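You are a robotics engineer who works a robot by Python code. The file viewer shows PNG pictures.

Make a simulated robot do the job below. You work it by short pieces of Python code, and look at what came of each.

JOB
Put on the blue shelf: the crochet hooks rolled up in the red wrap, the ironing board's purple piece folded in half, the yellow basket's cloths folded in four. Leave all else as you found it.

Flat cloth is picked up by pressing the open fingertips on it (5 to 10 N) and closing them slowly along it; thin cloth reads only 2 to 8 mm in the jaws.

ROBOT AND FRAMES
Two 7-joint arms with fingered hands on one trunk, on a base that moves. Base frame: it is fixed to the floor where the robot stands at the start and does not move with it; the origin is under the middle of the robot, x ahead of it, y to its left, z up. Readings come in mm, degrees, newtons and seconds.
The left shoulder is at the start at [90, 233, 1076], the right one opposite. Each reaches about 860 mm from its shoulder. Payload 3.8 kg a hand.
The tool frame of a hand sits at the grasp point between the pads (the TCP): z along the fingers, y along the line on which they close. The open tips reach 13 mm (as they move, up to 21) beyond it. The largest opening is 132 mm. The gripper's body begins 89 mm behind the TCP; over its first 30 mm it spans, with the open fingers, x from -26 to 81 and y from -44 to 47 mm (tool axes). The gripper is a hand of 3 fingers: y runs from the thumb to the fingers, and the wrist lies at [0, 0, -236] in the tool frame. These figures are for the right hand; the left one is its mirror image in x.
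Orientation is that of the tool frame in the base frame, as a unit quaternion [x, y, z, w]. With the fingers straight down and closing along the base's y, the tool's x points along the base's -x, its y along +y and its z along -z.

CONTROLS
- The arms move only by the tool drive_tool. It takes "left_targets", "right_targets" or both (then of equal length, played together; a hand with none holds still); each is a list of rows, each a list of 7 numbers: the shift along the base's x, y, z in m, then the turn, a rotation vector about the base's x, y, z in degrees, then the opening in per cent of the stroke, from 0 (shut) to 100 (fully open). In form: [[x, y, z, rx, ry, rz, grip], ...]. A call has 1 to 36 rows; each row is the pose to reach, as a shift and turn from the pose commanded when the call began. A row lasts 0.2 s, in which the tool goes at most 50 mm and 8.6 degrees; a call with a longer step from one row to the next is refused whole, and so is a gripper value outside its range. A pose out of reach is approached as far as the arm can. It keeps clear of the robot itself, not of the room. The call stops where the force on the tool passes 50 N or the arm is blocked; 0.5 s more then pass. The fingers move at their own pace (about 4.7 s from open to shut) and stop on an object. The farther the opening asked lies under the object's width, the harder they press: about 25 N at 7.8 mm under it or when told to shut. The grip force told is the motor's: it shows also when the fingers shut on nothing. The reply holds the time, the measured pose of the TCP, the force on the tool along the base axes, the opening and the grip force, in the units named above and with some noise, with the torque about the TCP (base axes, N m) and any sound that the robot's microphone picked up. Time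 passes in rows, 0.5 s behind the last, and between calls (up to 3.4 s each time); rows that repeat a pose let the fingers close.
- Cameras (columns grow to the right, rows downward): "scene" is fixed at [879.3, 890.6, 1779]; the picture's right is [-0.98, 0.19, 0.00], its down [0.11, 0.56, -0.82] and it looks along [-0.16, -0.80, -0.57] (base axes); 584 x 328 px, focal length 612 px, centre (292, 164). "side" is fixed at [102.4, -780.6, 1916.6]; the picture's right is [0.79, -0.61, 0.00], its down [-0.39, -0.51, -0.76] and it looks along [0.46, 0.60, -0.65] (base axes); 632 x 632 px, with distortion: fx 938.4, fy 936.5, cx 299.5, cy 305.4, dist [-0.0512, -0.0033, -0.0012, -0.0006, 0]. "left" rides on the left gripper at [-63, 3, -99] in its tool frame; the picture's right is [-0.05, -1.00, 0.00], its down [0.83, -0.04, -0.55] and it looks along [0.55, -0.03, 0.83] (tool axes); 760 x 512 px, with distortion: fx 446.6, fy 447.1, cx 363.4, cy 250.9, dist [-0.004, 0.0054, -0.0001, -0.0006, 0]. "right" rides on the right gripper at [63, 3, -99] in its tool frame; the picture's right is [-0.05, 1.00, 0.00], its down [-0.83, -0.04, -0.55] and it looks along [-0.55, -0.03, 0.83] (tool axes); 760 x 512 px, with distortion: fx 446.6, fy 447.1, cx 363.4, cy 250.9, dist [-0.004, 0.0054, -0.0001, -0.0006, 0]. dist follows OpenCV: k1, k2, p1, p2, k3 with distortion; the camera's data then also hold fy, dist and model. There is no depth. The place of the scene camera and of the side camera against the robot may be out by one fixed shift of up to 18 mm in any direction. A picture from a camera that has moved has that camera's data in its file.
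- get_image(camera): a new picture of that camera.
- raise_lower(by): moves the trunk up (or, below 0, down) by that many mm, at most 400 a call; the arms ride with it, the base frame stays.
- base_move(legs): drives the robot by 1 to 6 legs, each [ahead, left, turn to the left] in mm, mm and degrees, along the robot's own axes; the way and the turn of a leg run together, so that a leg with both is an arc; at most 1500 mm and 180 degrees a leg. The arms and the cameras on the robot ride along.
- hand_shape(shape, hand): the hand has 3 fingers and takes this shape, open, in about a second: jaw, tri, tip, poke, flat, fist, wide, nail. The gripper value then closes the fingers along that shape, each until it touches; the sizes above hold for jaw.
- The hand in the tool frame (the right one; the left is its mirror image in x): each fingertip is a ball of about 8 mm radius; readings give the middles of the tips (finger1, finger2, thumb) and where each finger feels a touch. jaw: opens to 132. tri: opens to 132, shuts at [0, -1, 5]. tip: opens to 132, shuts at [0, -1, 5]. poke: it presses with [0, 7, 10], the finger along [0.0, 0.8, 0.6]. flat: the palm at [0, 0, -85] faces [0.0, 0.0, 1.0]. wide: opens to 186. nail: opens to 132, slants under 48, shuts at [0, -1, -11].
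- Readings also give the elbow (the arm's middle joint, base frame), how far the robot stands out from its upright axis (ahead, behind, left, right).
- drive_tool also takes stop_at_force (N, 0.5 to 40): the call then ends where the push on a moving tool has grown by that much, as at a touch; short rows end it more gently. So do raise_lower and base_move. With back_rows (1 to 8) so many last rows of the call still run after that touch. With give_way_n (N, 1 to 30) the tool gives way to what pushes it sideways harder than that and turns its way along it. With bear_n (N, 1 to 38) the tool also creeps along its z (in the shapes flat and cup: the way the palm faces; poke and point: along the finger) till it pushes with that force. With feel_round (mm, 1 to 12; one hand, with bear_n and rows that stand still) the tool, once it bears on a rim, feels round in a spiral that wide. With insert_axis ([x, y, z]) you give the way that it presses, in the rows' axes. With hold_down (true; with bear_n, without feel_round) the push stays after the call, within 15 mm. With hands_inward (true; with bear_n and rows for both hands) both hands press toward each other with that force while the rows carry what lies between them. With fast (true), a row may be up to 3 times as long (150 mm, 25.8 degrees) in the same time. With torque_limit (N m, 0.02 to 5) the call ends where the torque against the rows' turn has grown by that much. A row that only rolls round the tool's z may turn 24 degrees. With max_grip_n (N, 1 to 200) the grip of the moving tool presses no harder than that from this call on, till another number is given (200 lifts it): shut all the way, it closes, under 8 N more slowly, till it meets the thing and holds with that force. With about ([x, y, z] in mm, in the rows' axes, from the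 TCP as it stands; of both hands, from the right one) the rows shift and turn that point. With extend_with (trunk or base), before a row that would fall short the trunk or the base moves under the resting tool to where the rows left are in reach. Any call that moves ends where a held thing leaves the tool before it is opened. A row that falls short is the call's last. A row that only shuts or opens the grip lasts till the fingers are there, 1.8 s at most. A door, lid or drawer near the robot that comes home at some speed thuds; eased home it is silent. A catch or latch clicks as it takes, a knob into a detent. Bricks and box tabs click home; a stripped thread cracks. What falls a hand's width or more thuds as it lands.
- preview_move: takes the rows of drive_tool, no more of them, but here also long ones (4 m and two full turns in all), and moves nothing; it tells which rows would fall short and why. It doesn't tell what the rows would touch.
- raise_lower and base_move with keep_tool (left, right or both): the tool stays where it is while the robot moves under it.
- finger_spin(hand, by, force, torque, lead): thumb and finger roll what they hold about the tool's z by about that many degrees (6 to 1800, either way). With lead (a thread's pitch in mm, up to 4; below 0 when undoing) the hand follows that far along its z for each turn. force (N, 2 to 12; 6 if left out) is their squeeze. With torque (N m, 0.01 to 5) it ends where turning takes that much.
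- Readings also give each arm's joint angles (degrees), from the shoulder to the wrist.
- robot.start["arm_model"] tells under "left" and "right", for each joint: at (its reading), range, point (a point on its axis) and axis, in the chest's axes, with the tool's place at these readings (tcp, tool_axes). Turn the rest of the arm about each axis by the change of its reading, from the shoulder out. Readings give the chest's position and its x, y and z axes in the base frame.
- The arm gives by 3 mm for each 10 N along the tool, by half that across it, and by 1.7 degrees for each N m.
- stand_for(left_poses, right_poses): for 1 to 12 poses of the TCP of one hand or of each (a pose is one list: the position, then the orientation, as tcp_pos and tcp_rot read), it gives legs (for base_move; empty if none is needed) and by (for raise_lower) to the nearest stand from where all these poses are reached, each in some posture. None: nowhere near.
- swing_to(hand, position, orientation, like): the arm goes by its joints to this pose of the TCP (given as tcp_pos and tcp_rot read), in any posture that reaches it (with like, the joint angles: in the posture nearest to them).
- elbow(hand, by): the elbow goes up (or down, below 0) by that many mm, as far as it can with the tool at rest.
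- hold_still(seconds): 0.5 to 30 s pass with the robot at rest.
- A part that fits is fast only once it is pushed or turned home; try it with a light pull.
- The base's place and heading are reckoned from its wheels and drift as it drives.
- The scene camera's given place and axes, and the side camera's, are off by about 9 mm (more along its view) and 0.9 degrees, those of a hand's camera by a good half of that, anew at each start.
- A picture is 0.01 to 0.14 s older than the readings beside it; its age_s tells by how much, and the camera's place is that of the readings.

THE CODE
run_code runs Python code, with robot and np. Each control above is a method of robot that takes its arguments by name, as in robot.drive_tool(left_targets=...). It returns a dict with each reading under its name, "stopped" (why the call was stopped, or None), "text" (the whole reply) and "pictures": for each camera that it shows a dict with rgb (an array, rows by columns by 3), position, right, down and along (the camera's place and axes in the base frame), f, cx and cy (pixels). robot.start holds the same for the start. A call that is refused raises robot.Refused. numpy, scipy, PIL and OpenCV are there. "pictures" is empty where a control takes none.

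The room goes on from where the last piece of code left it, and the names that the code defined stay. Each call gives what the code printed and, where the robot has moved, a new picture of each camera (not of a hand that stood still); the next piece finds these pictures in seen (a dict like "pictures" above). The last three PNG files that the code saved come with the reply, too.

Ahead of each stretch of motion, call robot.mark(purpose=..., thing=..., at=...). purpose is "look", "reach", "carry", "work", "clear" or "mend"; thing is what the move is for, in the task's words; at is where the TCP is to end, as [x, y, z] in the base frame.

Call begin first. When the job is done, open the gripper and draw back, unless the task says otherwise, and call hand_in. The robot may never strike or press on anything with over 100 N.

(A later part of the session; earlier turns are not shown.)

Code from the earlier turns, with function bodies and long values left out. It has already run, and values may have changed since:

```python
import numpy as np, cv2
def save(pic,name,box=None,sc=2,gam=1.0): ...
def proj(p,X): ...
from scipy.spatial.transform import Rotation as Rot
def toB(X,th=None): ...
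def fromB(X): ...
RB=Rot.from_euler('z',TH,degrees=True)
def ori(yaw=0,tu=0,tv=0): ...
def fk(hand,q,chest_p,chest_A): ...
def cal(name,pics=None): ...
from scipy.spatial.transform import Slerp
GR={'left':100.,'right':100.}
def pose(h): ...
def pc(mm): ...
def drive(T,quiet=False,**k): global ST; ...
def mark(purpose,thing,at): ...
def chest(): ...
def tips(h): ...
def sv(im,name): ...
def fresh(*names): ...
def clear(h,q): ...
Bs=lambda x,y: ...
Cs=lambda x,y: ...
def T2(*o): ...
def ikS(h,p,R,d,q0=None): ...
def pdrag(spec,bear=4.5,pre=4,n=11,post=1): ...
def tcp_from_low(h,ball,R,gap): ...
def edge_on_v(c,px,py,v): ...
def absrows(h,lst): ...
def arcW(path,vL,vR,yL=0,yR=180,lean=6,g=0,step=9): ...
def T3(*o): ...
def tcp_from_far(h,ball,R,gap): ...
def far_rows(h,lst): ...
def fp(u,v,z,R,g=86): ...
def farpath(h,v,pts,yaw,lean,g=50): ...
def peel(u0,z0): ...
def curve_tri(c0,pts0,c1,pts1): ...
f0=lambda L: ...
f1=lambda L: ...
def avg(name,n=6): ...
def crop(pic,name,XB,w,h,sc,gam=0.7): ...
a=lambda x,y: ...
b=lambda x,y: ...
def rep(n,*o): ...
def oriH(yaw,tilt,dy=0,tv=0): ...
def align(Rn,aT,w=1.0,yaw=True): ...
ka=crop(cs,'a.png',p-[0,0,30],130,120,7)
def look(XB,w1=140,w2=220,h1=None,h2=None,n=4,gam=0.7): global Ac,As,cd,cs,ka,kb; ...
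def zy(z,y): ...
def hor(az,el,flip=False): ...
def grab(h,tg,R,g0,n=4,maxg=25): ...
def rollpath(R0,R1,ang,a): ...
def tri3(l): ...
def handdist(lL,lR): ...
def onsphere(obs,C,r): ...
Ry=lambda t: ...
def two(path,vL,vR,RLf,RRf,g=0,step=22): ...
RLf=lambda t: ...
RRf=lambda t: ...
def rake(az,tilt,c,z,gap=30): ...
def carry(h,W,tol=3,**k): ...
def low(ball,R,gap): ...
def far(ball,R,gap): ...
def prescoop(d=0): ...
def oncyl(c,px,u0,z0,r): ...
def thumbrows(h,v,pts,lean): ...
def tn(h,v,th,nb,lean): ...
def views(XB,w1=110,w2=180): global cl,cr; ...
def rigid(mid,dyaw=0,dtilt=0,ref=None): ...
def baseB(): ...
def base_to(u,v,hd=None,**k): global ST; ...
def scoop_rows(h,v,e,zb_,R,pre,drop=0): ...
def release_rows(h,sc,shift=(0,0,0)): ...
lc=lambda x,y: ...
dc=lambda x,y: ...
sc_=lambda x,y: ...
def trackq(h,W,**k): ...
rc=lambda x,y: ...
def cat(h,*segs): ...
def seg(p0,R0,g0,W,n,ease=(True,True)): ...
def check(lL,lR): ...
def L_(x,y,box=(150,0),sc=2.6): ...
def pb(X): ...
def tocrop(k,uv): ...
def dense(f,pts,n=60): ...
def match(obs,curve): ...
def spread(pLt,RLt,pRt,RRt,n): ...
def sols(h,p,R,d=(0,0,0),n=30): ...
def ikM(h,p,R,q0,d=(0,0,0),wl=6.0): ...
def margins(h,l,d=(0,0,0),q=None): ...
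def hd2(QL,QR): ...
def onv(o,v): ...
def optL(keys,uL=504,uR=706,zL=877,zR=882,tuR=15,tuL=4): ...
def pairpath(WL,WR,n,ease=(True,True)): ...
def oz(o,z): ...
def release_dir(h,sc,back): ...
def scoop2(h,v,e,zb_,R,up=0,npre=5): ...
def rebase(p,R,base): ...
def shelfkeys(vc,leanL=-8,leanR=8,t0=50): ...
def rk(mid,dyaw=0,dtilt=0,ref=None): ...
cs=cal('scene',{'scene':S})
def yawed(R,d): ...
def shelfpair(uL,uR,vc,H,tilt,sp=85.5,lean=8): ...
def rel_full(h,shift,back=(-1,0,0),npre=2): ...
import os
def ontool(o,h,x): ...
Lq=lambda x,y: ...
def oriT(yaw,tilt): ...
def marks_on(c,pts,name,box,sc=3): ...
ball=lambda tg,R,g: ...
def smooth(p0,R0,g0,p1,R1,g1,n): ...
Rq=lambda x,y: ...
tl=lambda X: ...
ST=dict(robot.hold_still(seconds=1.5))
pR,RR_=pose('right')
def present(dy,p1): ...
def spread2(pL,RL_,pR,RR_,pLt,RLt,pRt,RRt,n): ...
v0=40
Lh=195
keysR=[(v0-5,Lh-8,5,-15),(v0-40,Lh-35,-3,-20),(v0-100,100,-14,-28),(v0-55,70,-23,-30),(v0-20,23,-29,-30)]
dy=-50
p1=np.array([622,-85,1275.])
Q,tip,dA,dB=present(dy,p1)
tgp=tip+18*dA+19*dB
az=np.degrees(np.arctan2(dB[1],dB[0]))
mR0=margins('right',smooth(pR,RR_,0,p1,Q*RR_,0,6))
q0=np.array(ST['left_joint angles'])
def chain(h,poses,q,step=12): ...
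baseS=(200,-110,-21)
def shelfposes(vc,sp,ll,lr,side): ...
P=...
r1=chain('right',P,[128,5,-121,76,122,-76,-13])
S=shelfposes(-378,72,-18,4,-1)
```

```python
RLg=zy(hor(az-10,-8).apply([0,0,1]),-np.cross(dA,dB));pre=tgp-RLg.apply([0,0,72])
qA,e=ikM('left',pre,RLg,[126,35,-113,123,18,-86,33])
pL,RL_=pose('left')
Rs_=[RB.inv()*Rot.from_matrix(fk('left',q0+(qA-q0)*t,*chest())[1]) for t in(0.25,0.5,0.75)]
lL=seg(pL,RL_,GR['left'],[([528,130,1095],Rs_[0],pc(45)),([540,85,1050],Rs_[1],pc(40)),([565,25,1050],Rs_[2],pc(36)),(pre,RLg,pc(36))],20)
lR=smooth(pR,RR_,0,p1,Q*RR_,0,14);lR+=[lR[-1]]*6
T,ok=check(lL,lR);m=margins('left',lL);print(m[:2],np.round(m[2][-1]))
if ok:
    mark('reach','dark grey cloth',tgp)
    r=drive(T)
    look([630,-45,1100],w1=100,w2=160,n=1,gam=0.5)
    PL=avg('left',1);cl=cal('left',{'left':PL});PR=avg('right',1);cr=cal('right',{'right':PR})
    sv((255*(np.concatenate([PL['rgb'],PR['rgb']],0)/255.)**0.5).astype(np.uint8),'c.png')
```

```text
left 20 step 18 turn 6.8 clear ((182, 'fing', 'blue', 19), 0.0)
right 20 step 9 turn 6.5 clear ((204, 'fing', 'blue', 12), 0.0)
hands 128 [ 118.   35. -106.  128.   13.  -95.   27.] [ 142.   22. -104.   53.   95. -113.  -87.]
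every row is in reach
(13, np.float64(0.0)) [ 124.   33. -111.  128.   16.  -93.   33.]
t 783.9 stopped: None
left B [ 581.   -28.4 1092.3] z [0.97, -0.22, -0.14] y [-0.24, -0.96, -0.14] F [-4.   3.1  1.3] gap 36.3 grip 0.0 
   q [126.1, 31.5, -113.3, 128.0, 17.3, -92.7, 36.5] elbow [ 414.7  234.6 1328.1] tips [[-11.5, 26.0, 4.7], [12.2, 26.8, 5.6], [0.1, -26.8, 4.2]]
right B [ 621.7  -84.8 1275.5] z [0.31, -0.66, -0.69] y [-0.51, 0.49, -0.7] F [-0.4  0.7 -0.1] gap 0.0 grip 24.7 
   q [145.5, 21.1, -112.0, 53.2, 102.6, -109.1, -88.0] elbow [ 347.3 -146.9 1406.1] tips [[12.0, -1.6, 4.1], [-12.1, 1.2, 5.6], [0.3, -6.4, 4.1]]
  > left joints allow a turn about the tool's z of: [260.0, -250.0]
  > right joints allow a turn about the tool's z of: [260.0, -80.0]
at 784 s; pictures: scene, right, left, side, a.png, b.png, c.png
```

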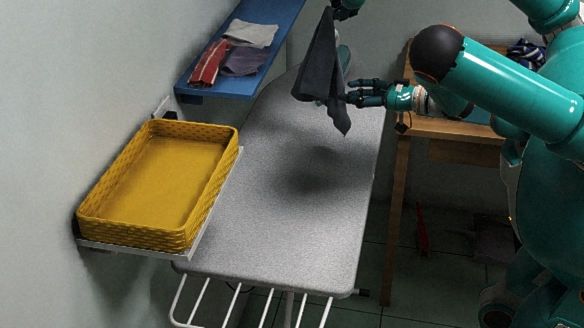

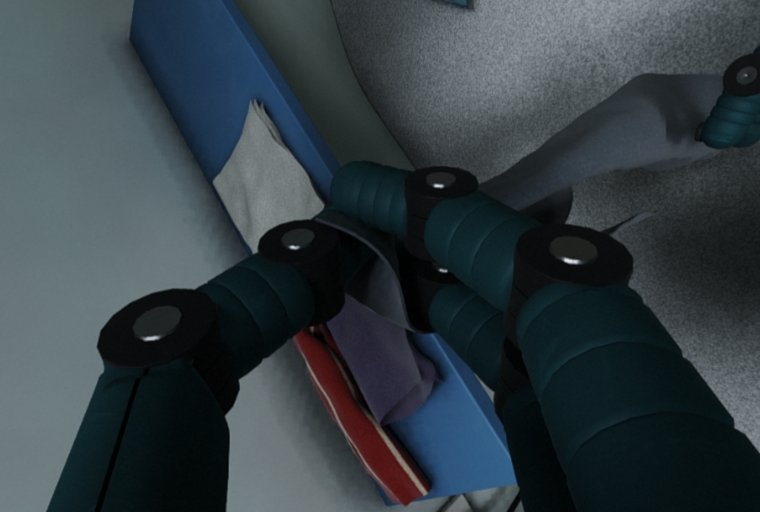

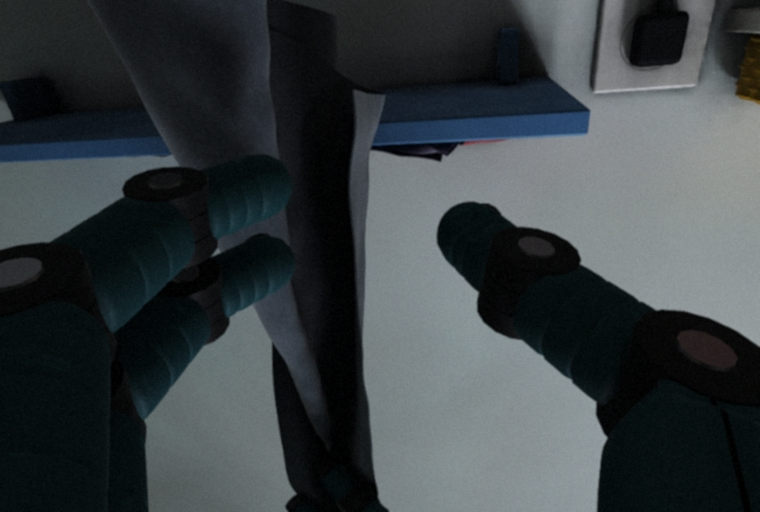

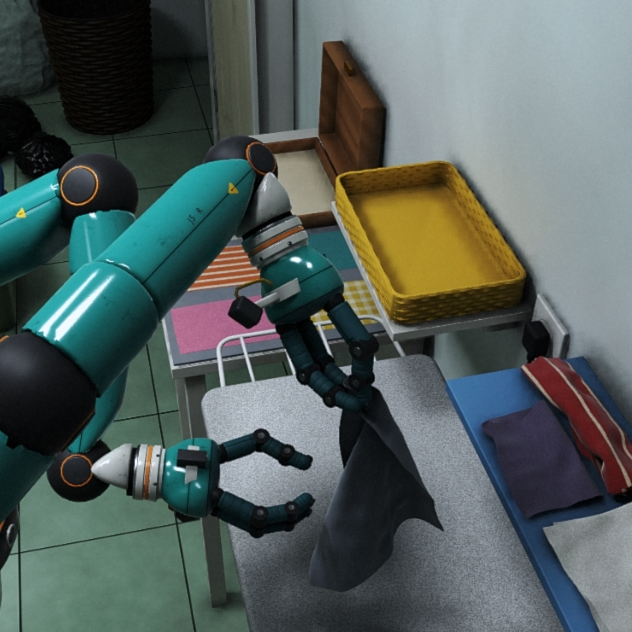

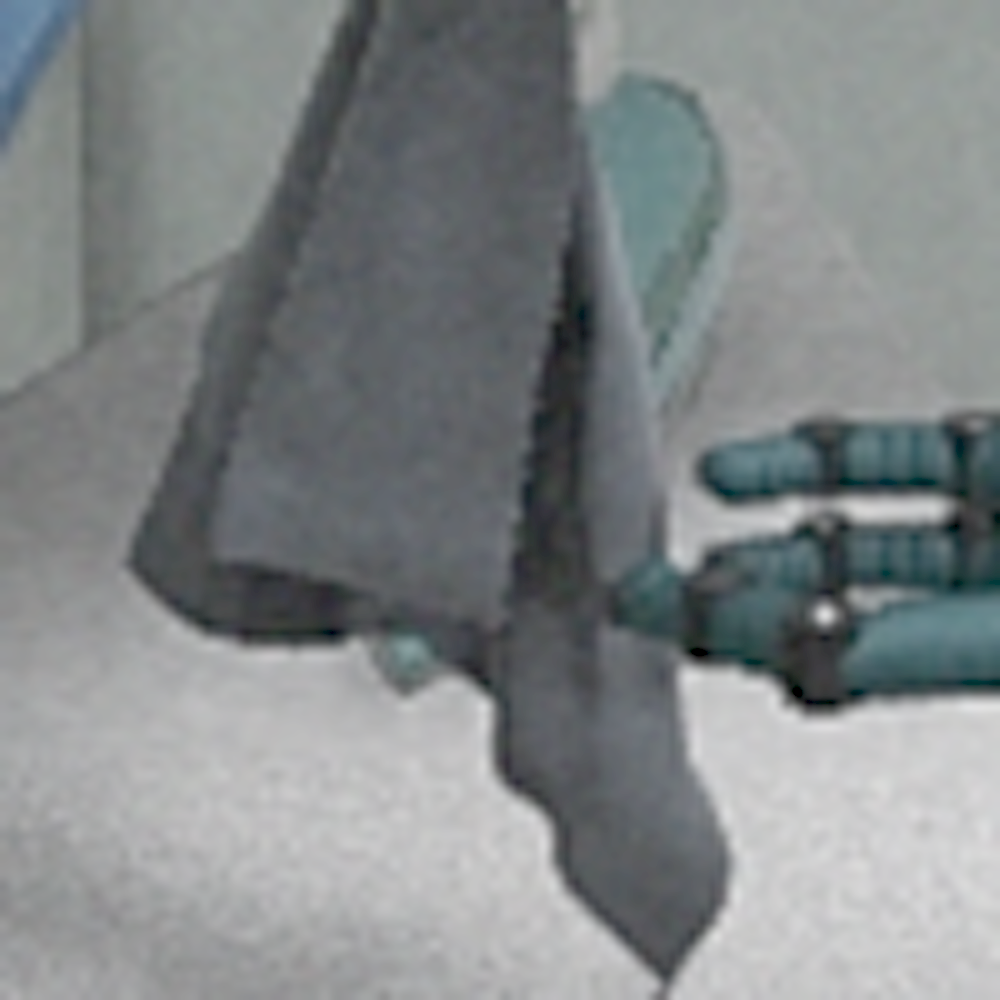

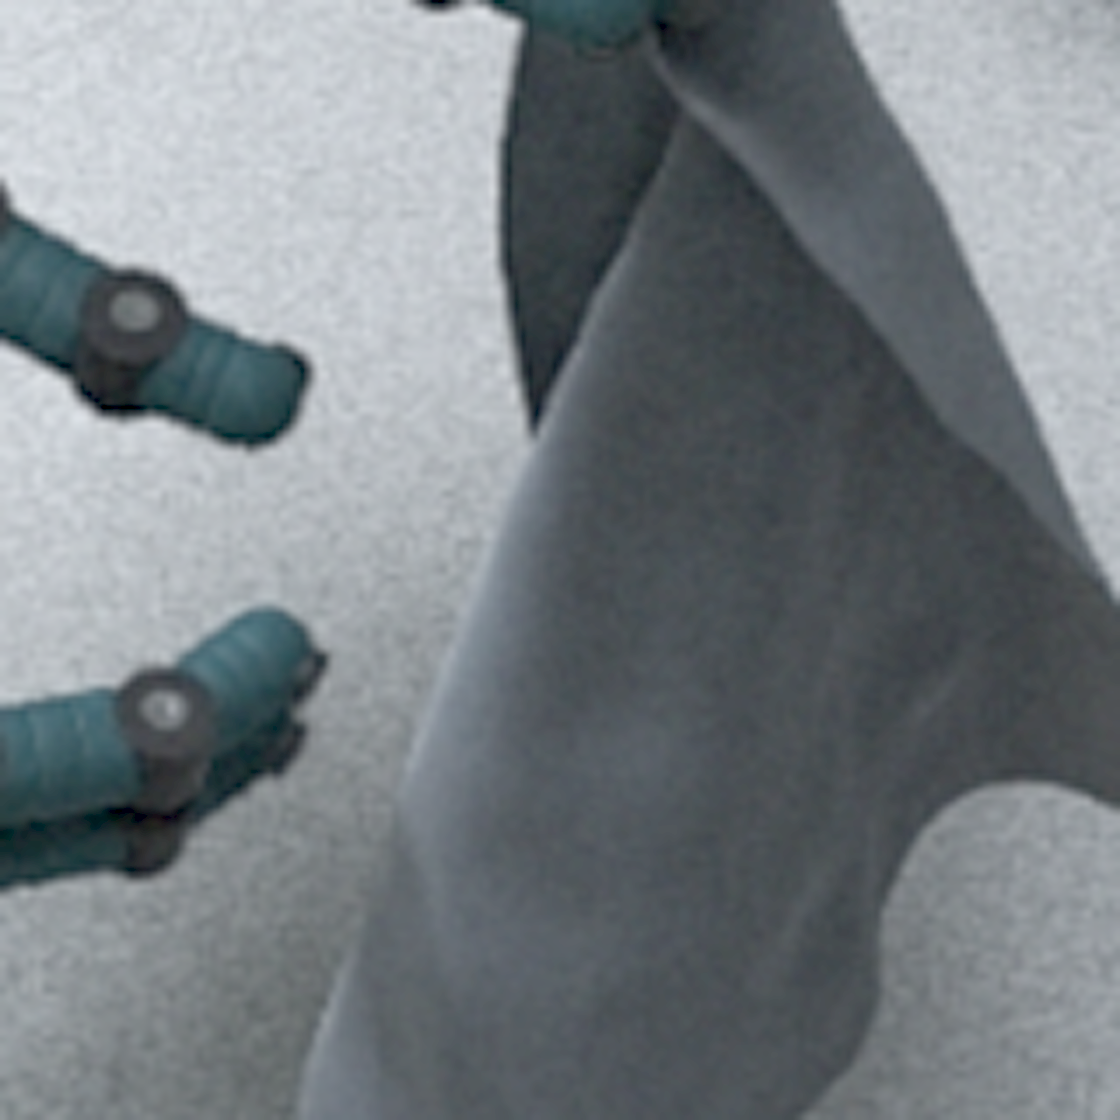

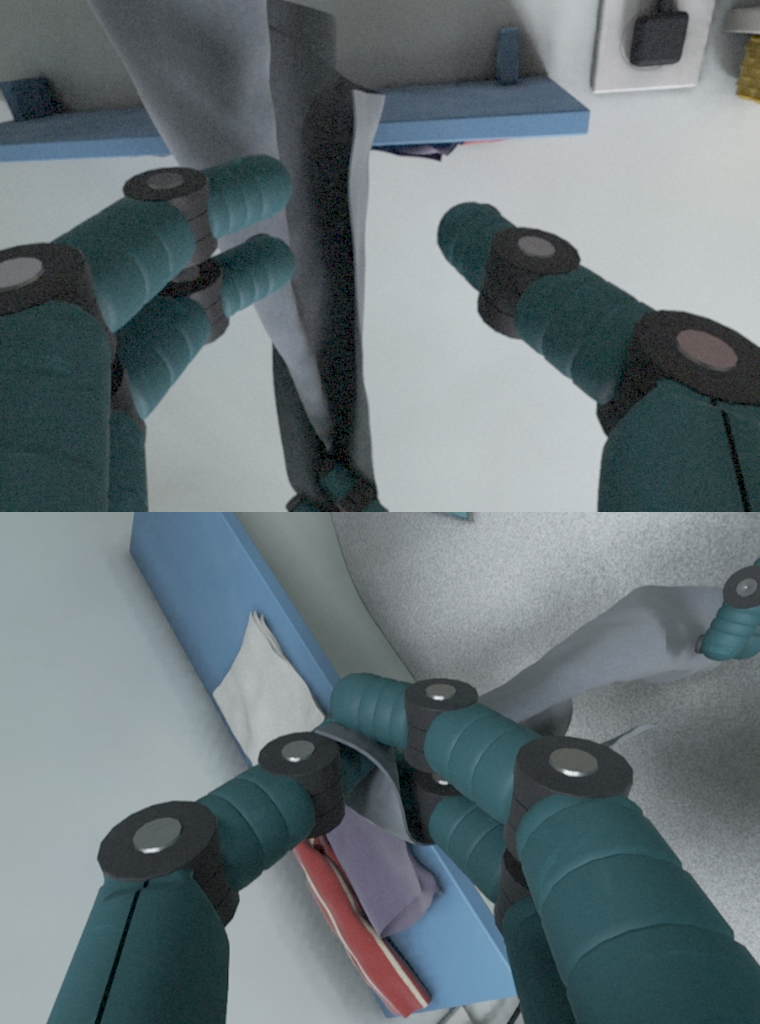

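```python
look([640,-45,1085],w1=70,w2=160,n=3,gam=0.5);os.remove('b.png')
PL=avg('left',3);cl=cal('left',{'left':PL});PR=avg('right',3);cr=cal('right',{'right':PR})
save(PL,'c.png',box=(250,30,450,270),sc=4.5,gam=0.45);save(PR,'d.png',box=(560,150,760,280),sc=4,gam=0.5)
```

```text
at 784 s; pictures: a.png, c.png, d.png
```

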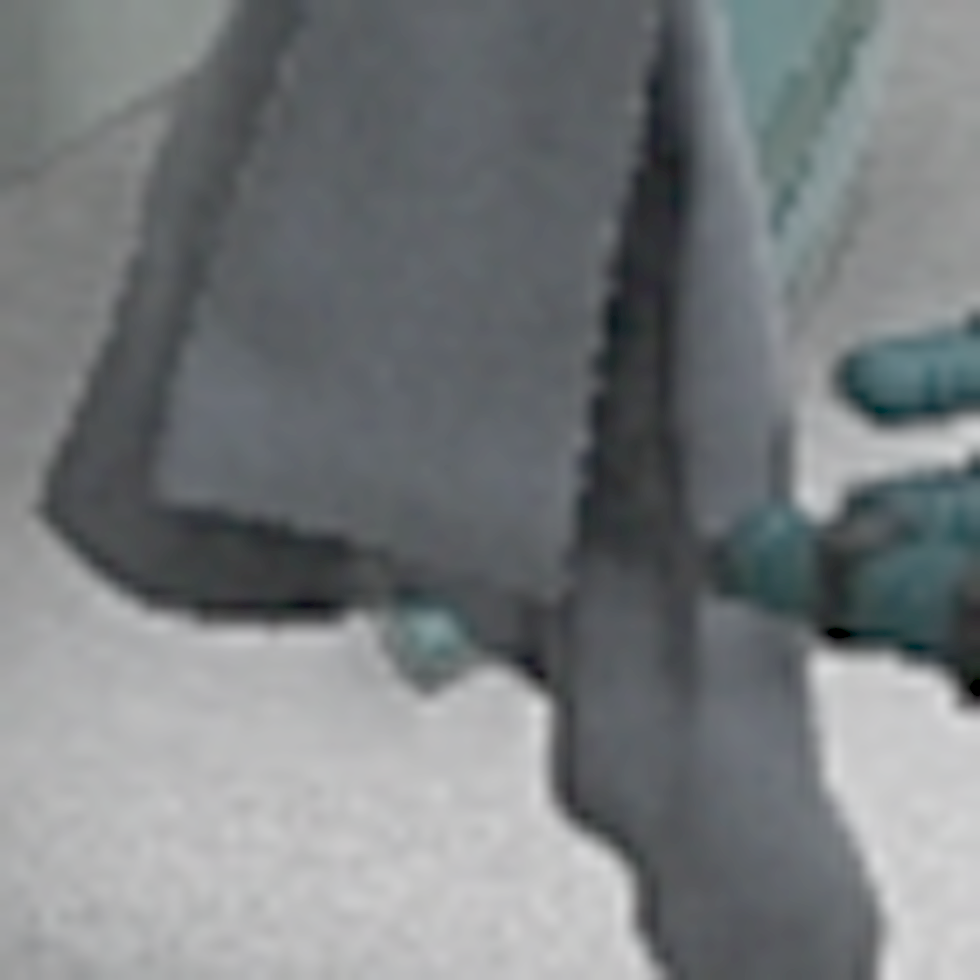

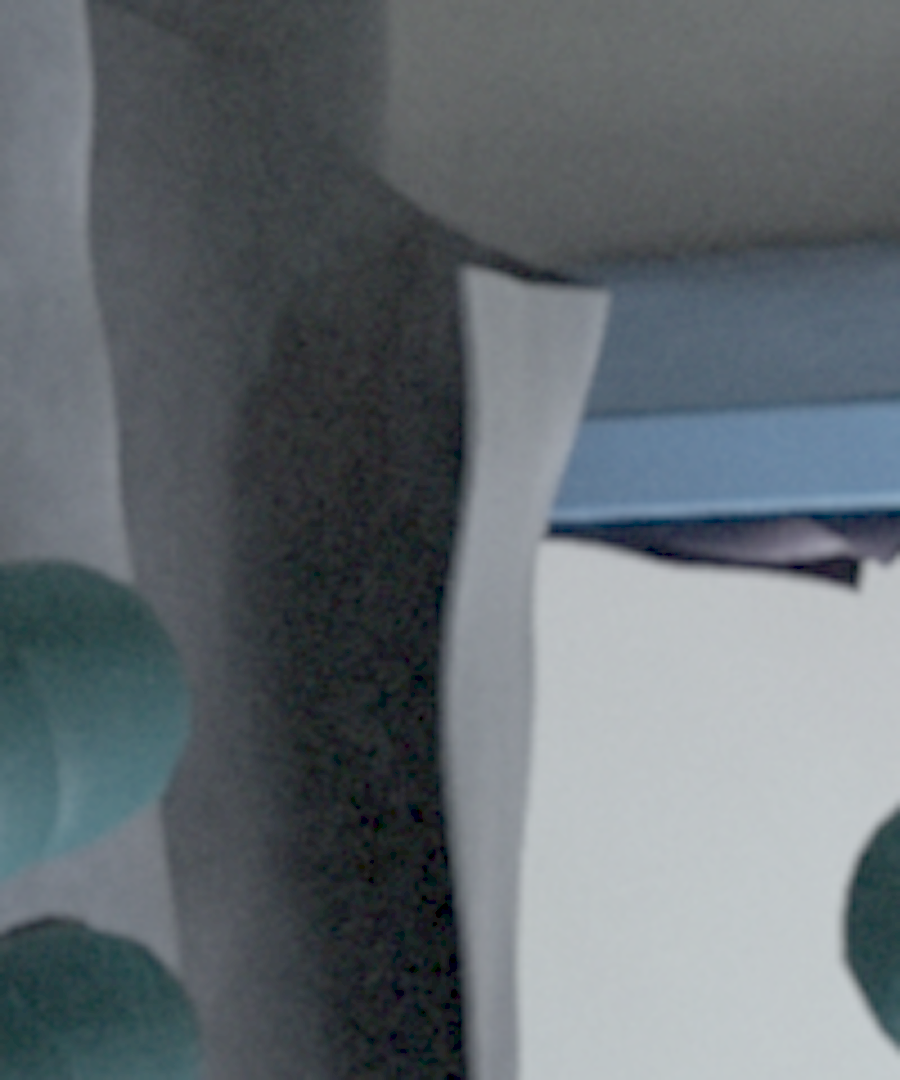

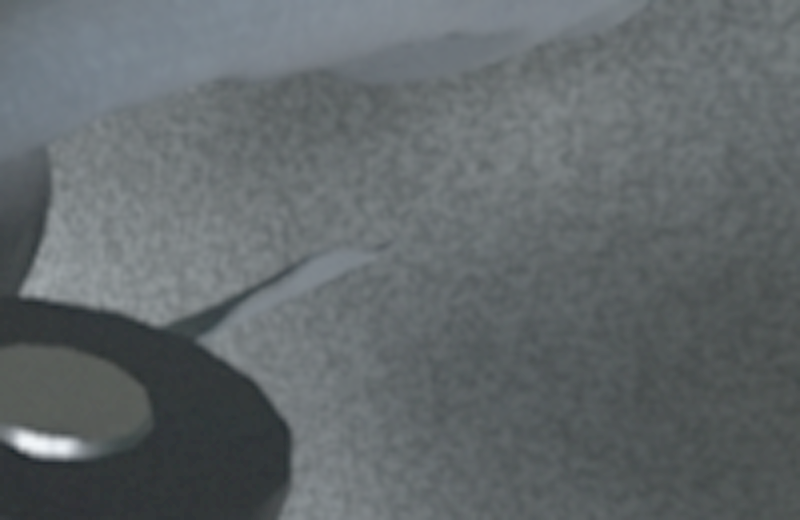

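```python
Lq=lambda x,y:(cl,250+(x+.5)/4.5-.5,30+(y+.5)/4.5-.5);Rq=lambda x,y:(cr,560+(x+.5)/4-.5,150+(y+.5)/4-.5);pL,RL_=pose('left')
tl=lambda X:RL_.inv().apply(np.array(X)-pL).round(1)
for X in(T3(Lq(462,266),a(558,605)),T3(Lq(462,266),Rq(398,243))): print(X,tl(X[0]))
print('scene pred',((proj(cs,fromB(tips('left')))-ka[:2])*ka[2]).round().tolist())
print('thumb',T3(a(765,555),(cl,470,235)),tips('left')[2])
eS=dense(a,[(558,605),(580,480),(605,320),(635,130),(660,0)],100)
for o in match([Lq(468,400),Lq(455,560),Lq(440,700)],eS): print('   ',tl(o[0]))
X=T3(Lq(608,292),a(160,500));print(X,tl(X[0]))
```

```text
(array([ 630.5,  -42.4, 1063.9]), [3.0, 3.0]) [-20.4   5.7  54.8]
(array([ 632.4,  -42.4, 1061.4]), [1.2, 1.2]) [-22.6   5.6  57. ]
scene pred [[880.0, 556.0], [872.0, 415.0], [762.0, 593.0]]
thumb (array([ 592.2,   -2.8, 1099.8]), [2.8, 2.8]) [ 591.4   -3.5 1095.5]
(array([ 629.1,  -40.8, 1070.7]), 0.1, 2)
(array([ 627.7,  -42.7, 1082.4]), 0.2, 13)
(array([ 626.7,  -45. , 1093.5]), 0.0, 24)
    [-14.1   3.6  52.2]
    [-2.5  4.2 49.6]
    [ 8.7  5.1 47.6]
(array([ 697.9,  -44.8, 1074.6]), [3.1, 3.1]) [ -2.5  -9.2 119. ]
at 784 s; pictures: none, as the robot has not moved
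```

```python
tgp=pL+RL_.apply([-0.5,4,68]);print(tgp)
mark('reach','dark grey cloth',tgp)
r=grab('left',tgp,RL_,26,n=7)
look([640,-45,1085],w1=70,w2=160,n=1,gam=0.5);os.remove('b.png')
PL=avg('left',1);cl=cal('left',{'left':PL});save(PL,'c.png',sc=1.5,gam=0.45)
print(np.linalg.norm(pose('left')[0]-pose('right')[0]))
```

```text
[ 645.7  -46.8 1081.8]
t 788.1 stopped: None
left B [ 646.2  -46.5 1081.2] z [0.97, -0.22, -0.14] y [-0.24, -0.96, -0.14] F [-4.1  3.3  1.8] gap 0.0 grip 25.3 
   q [124.1, 30.1, -114.6, 114.3, 15.1, -81.6, 33.9] elbow [ 423.   230.5 1311.1] tips [[-12.0, 0.9, 6.2], [11.7, 3.2, 5.5], [0.0, -2.8, 3.5]]
  > left_mean force: [-2.35, 4.63, 1.72]
  > right_mean force: [-0.2, 0.76, -0.69]
  > left joints allow a turn about the tool's z of: [250.0, -250.0]
199.35210056580786
at 788 s; pictures: scene, left, side, a.png, c.png
```

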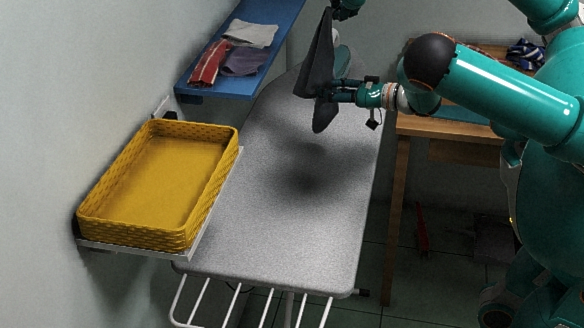

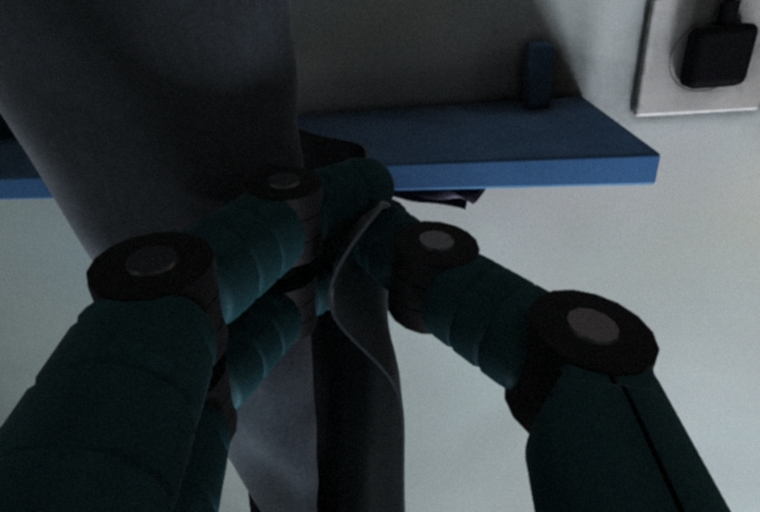

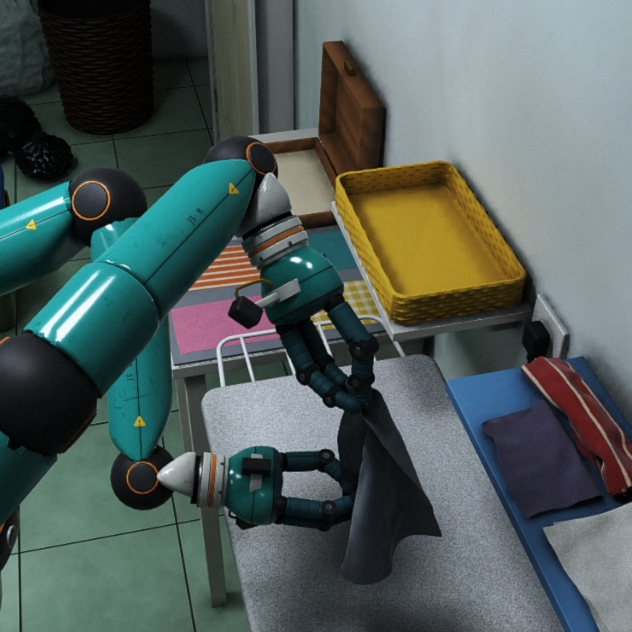

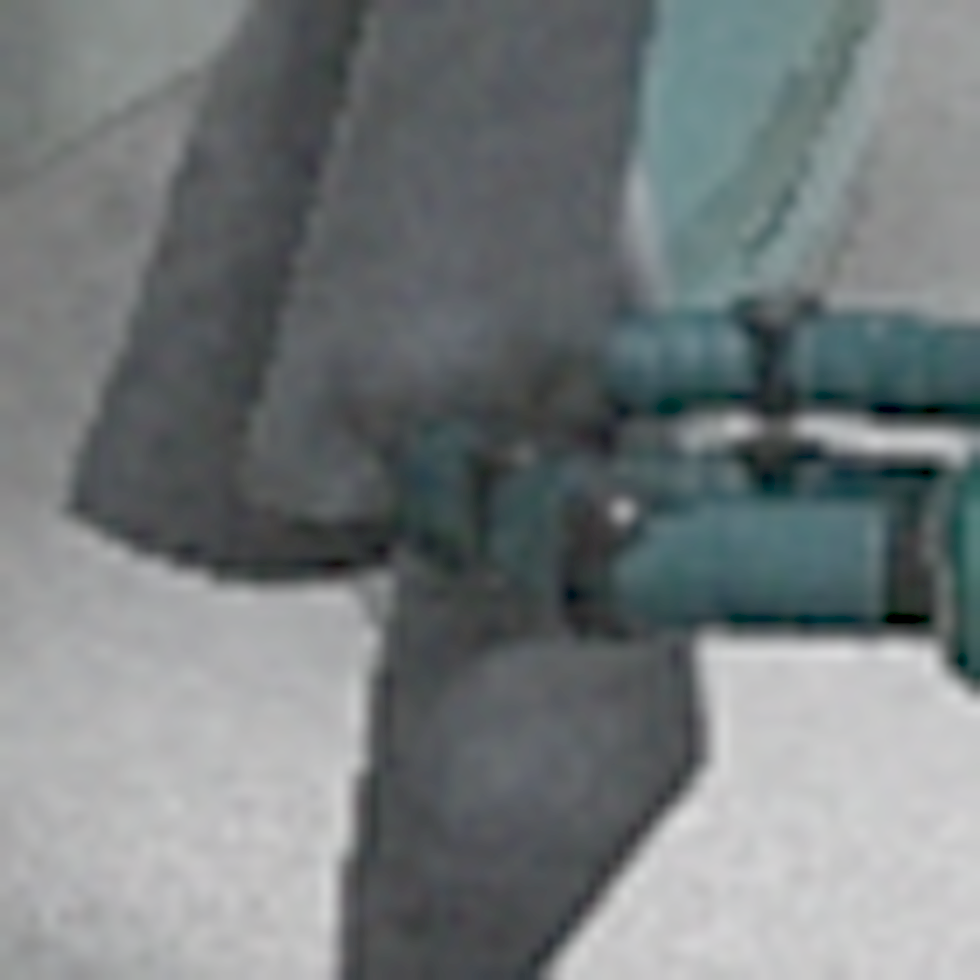

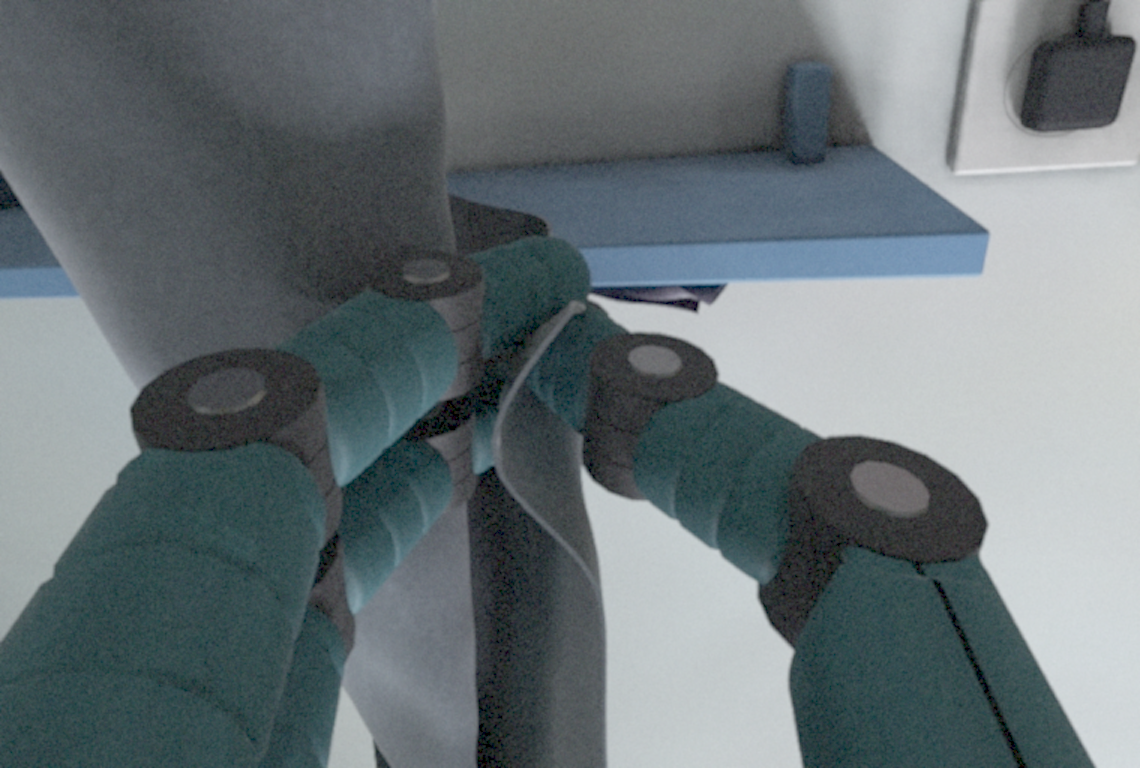

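```python
pL,RL_=pose('left');pR,RR_=pose('right')
v0=40
lL,lR=spread2(pL,RL_,pR,RR_,[708,v0+45,1128],ori(90,16,-14),[511,v0+45,1130],ori(90,6,8),24)
print([x[1].apply([0,0,1]).round(1).tolist() for x in lL[::4]])
T,ok=check(lL,lR);mL=margins('left',lL);mR=margins('right',lR);print(mL[:2],np.round(mL[2][-1]),mR[:2],np.round(mR[2][-1]),hd2(mL[2],mR[2]))
```

```text
[[1.0, -0.2, -0.1], [0.9, -0.5, -0.2], [0.7, -0.6, -0.4], [0.5, -0.6, -0.5], [0.4, -0.6, -0.7], [0.3, -0.4, -0.9]]
left 24 step 8 turn 6.9 clear ((53, 'fing', 'blue', 18), 0.0)
right 24 step 12 turn 3.0 clear ((205, 'fing', 'blue', 0), 0.0)
hands 67 [ 129.   46. -110.   65.  -51.   64.  -52.] [139.  34. -98.  86. 128. -70. -18.]
every row is in reach
(21, np.float64(0.0)) [ 135.   43. -121.   65.  -40.   60.  -57.] (10, np.float64(0.0)) [ 142.   33. -103.   86.  133.  -68.  -21.] [130, 126, 121, 116, 109, 102, 96, 88, 81, 75, 71, 68, 67, 68, 72, 77, 83, 85, 86, 87, 86, 83, 79, 76]
at 788 s; pictures: scene, side
```

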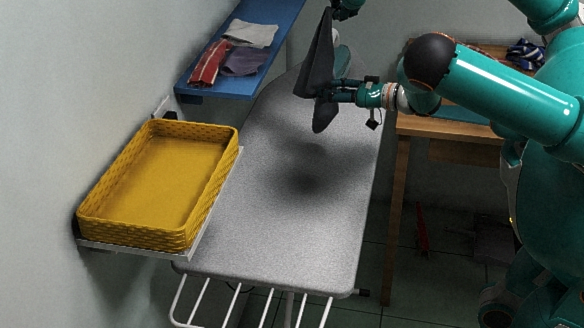

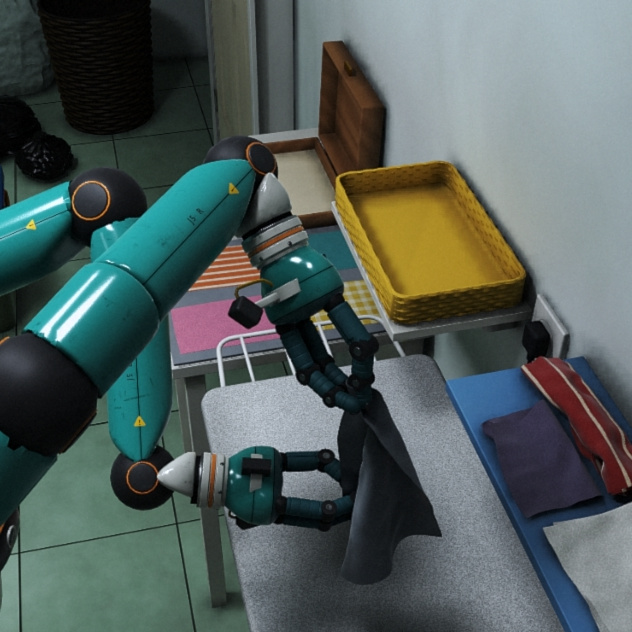

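```python
lL,lR=spread2(pL,RL_,pR,RR_,[708,v0+45,1140],ori(90,16,-14),[511,v0+45,1143],ori(90,6,8),24)
bump=lambda i:np.array([0,0,14*np.sin(np.pi*(i+1)/24)])
lL=[(x[0]+bump(i),x[1],0) for i,x in enumerate(lL)];lR=[(x[0]+bump(i),x[1],0) for i,x in enumerate(lR)]
T,ok=check(lL,lR)
if ok:
    mark('work','dark grey cloth',[610,v0+45,1141])
    r=drive(T)
    look([605,85,1040],w1=150,w2=240,n=1,gam=0.55)
    P=fresh('left','right');cl=cal('left',P);cr=cal('right',P)
    sv((255*(np.concatenate([P['left']['rgb'],P['right']['rgb']],0)/255.)**0.55).astype(np.uint8),'c.png')
```

```text
left 24 step 8 turn 6.9 clear ((56, 'fing', 'blue', 17), 0.0)
right 24 step 12 turn 3.0 clear ((207, 'fing', 'blue', 0), 0.0)
hands 66 [ 131.   45. -112.   64.  -48.   65.  -54.] [140.  34. -98.  85. 129. -72. -19.]
every row is in reach
t 793.7 stopped: None
left B [ 708.7   84.9 1140.2] z [0.27, -0.24, -0.93] y [0.03, 0.97, -0.24] F [-1.6  1.8  0.2] gap 0.0 grip 24.9 
   q [130.4, 44.9, -111.0, 63.5, -48.7, 65.3, -53.7] elbow [ 391.3  300.4 1360. ] tips [[-11.6, 0.1, 5.2], [11.7, 3.2, 5.5], [0.0, -2.8, 3.5]]
right B [ 511.5   85.  1142.8] z [0.11, 0.14, -0.98] y [-0.0, 0.99, 0.14] F [-0.9  0.6  0.2] gap 0.0 grip 25.5 
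   q [139.0, 33.9, -97.1, 84.4, 128.3, -72.4, -18.6] elbow [ 366.4 -220.3 1398. ] tips [[12.0, -1.6, 4.1], [-11.9, -0.4, 4.5], [0.3, -6.4, 4.1]]
  > left joints allow a turn about the tool's z of: [120.0, -240.0]
  > right joints allow a turn about the tool's z of: [210.0, -160.0]
at 795 s; pictures: scene, right, left, side, a.png, b.png, c.png
```

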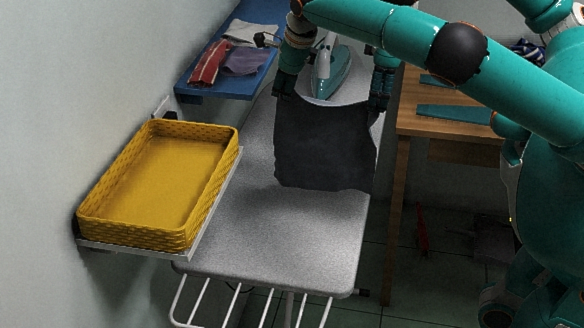

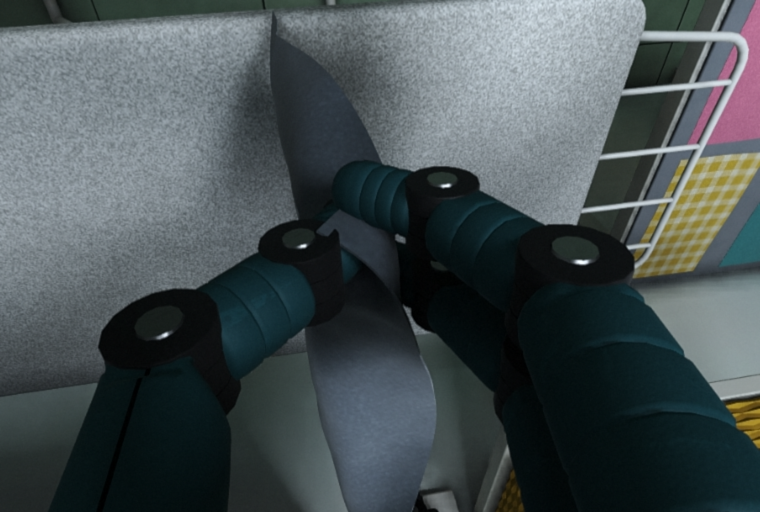

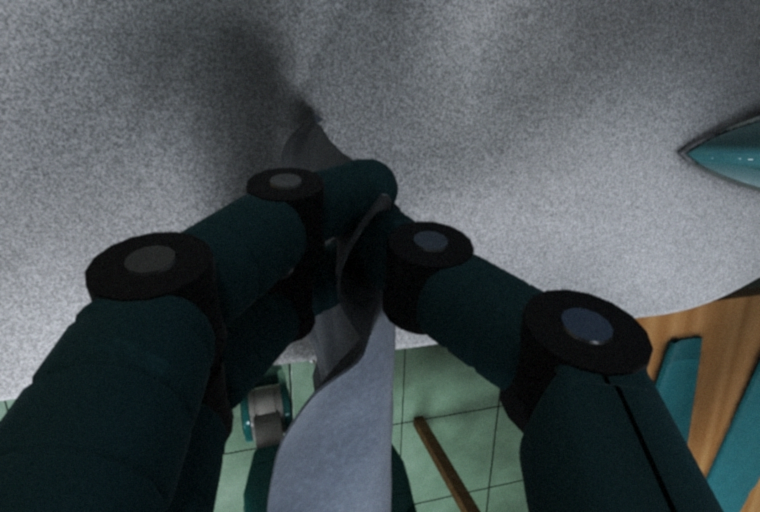

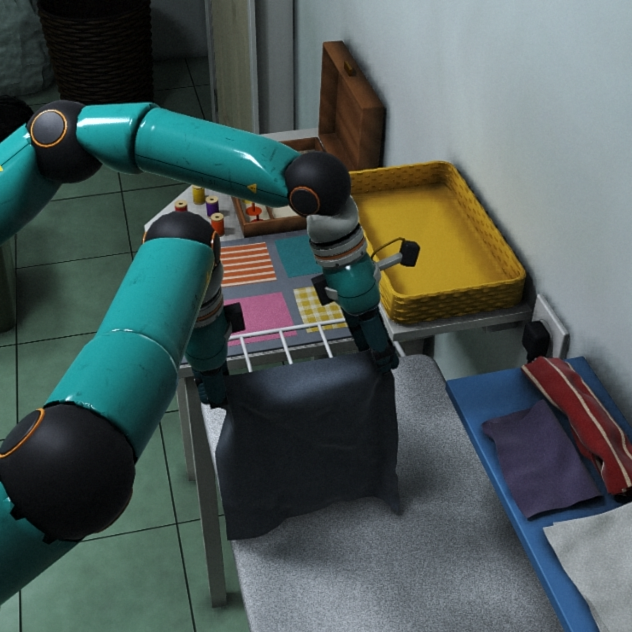

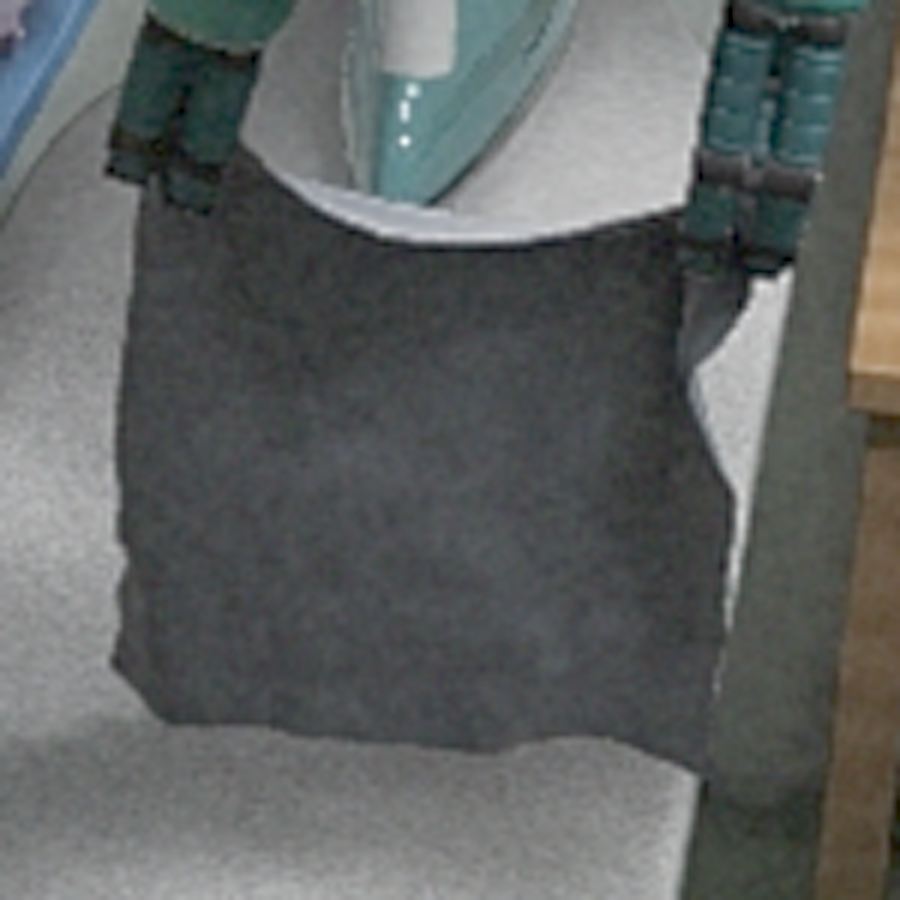

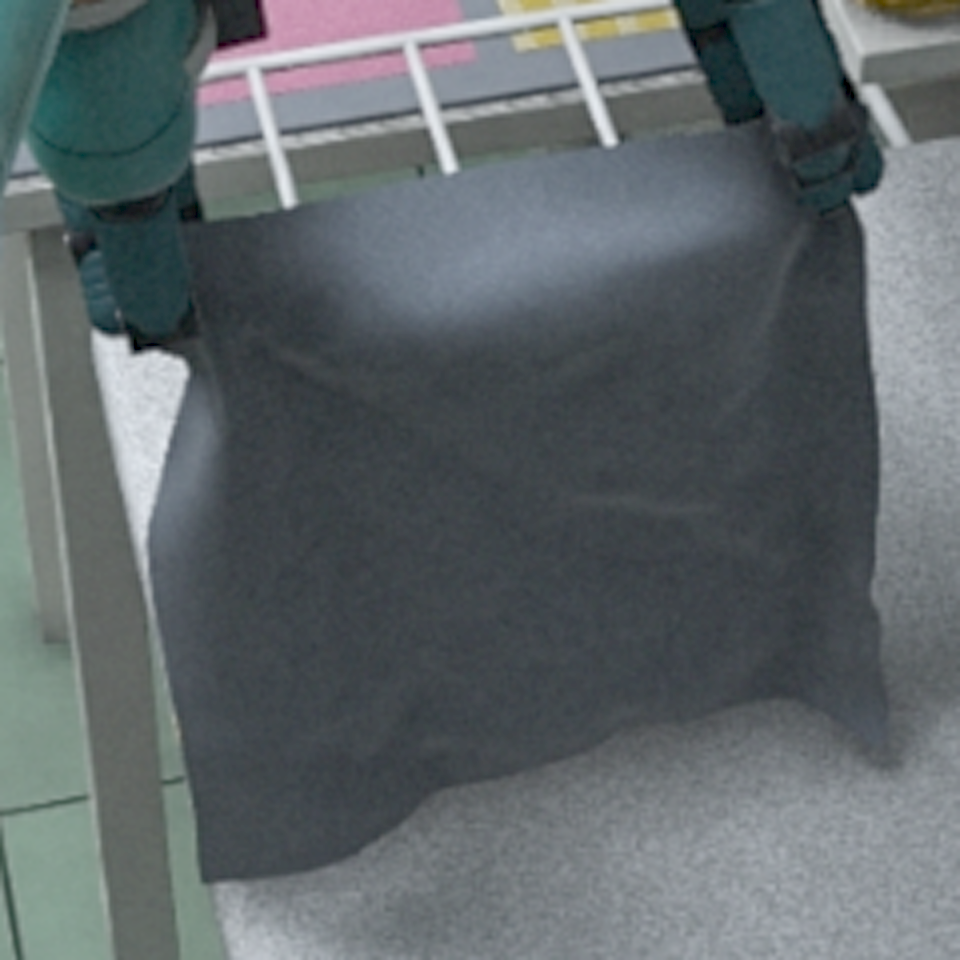

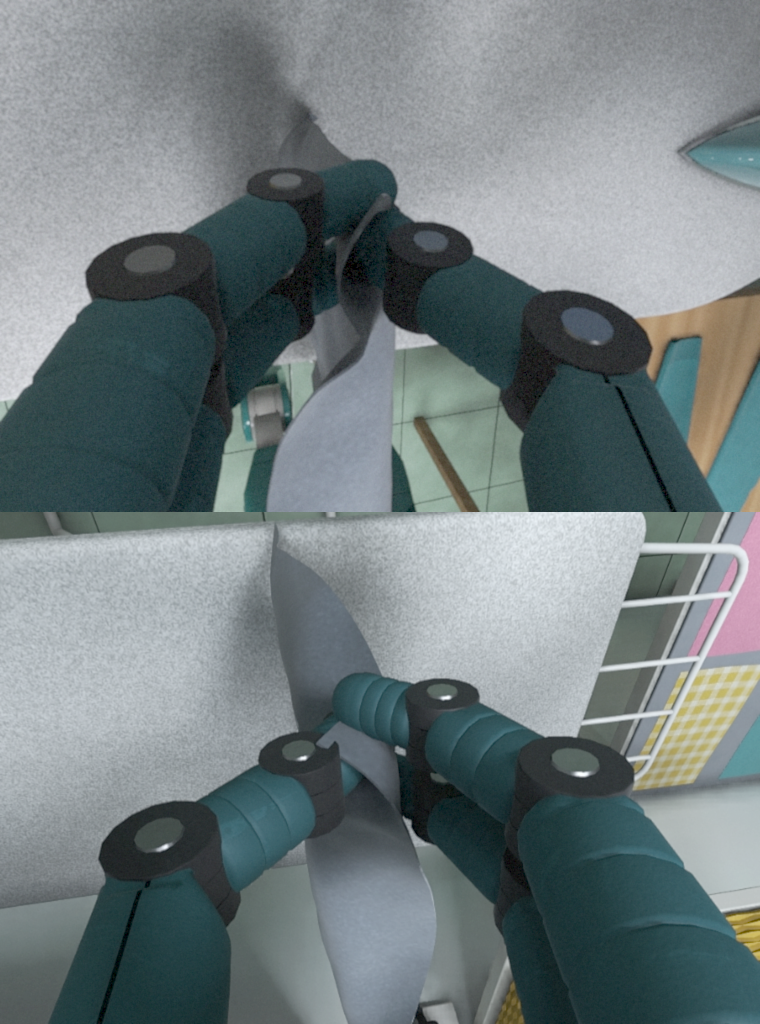

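```python
look([605,85,1030],w1=150,w2=240,n=3,gam=0.5)
P={'left':avg('left',2),'right':avg('right',2)};cl=cal('left',P);cr=cal('right',P)
sv((255*(np.concatenate([P['left']['rgb'],P['right']['rgb']],0)/255.)**0.55).astype(np.uint8),'c.png')
```

```text
at 795 s; pictures: a.png, b.png, c.png
```

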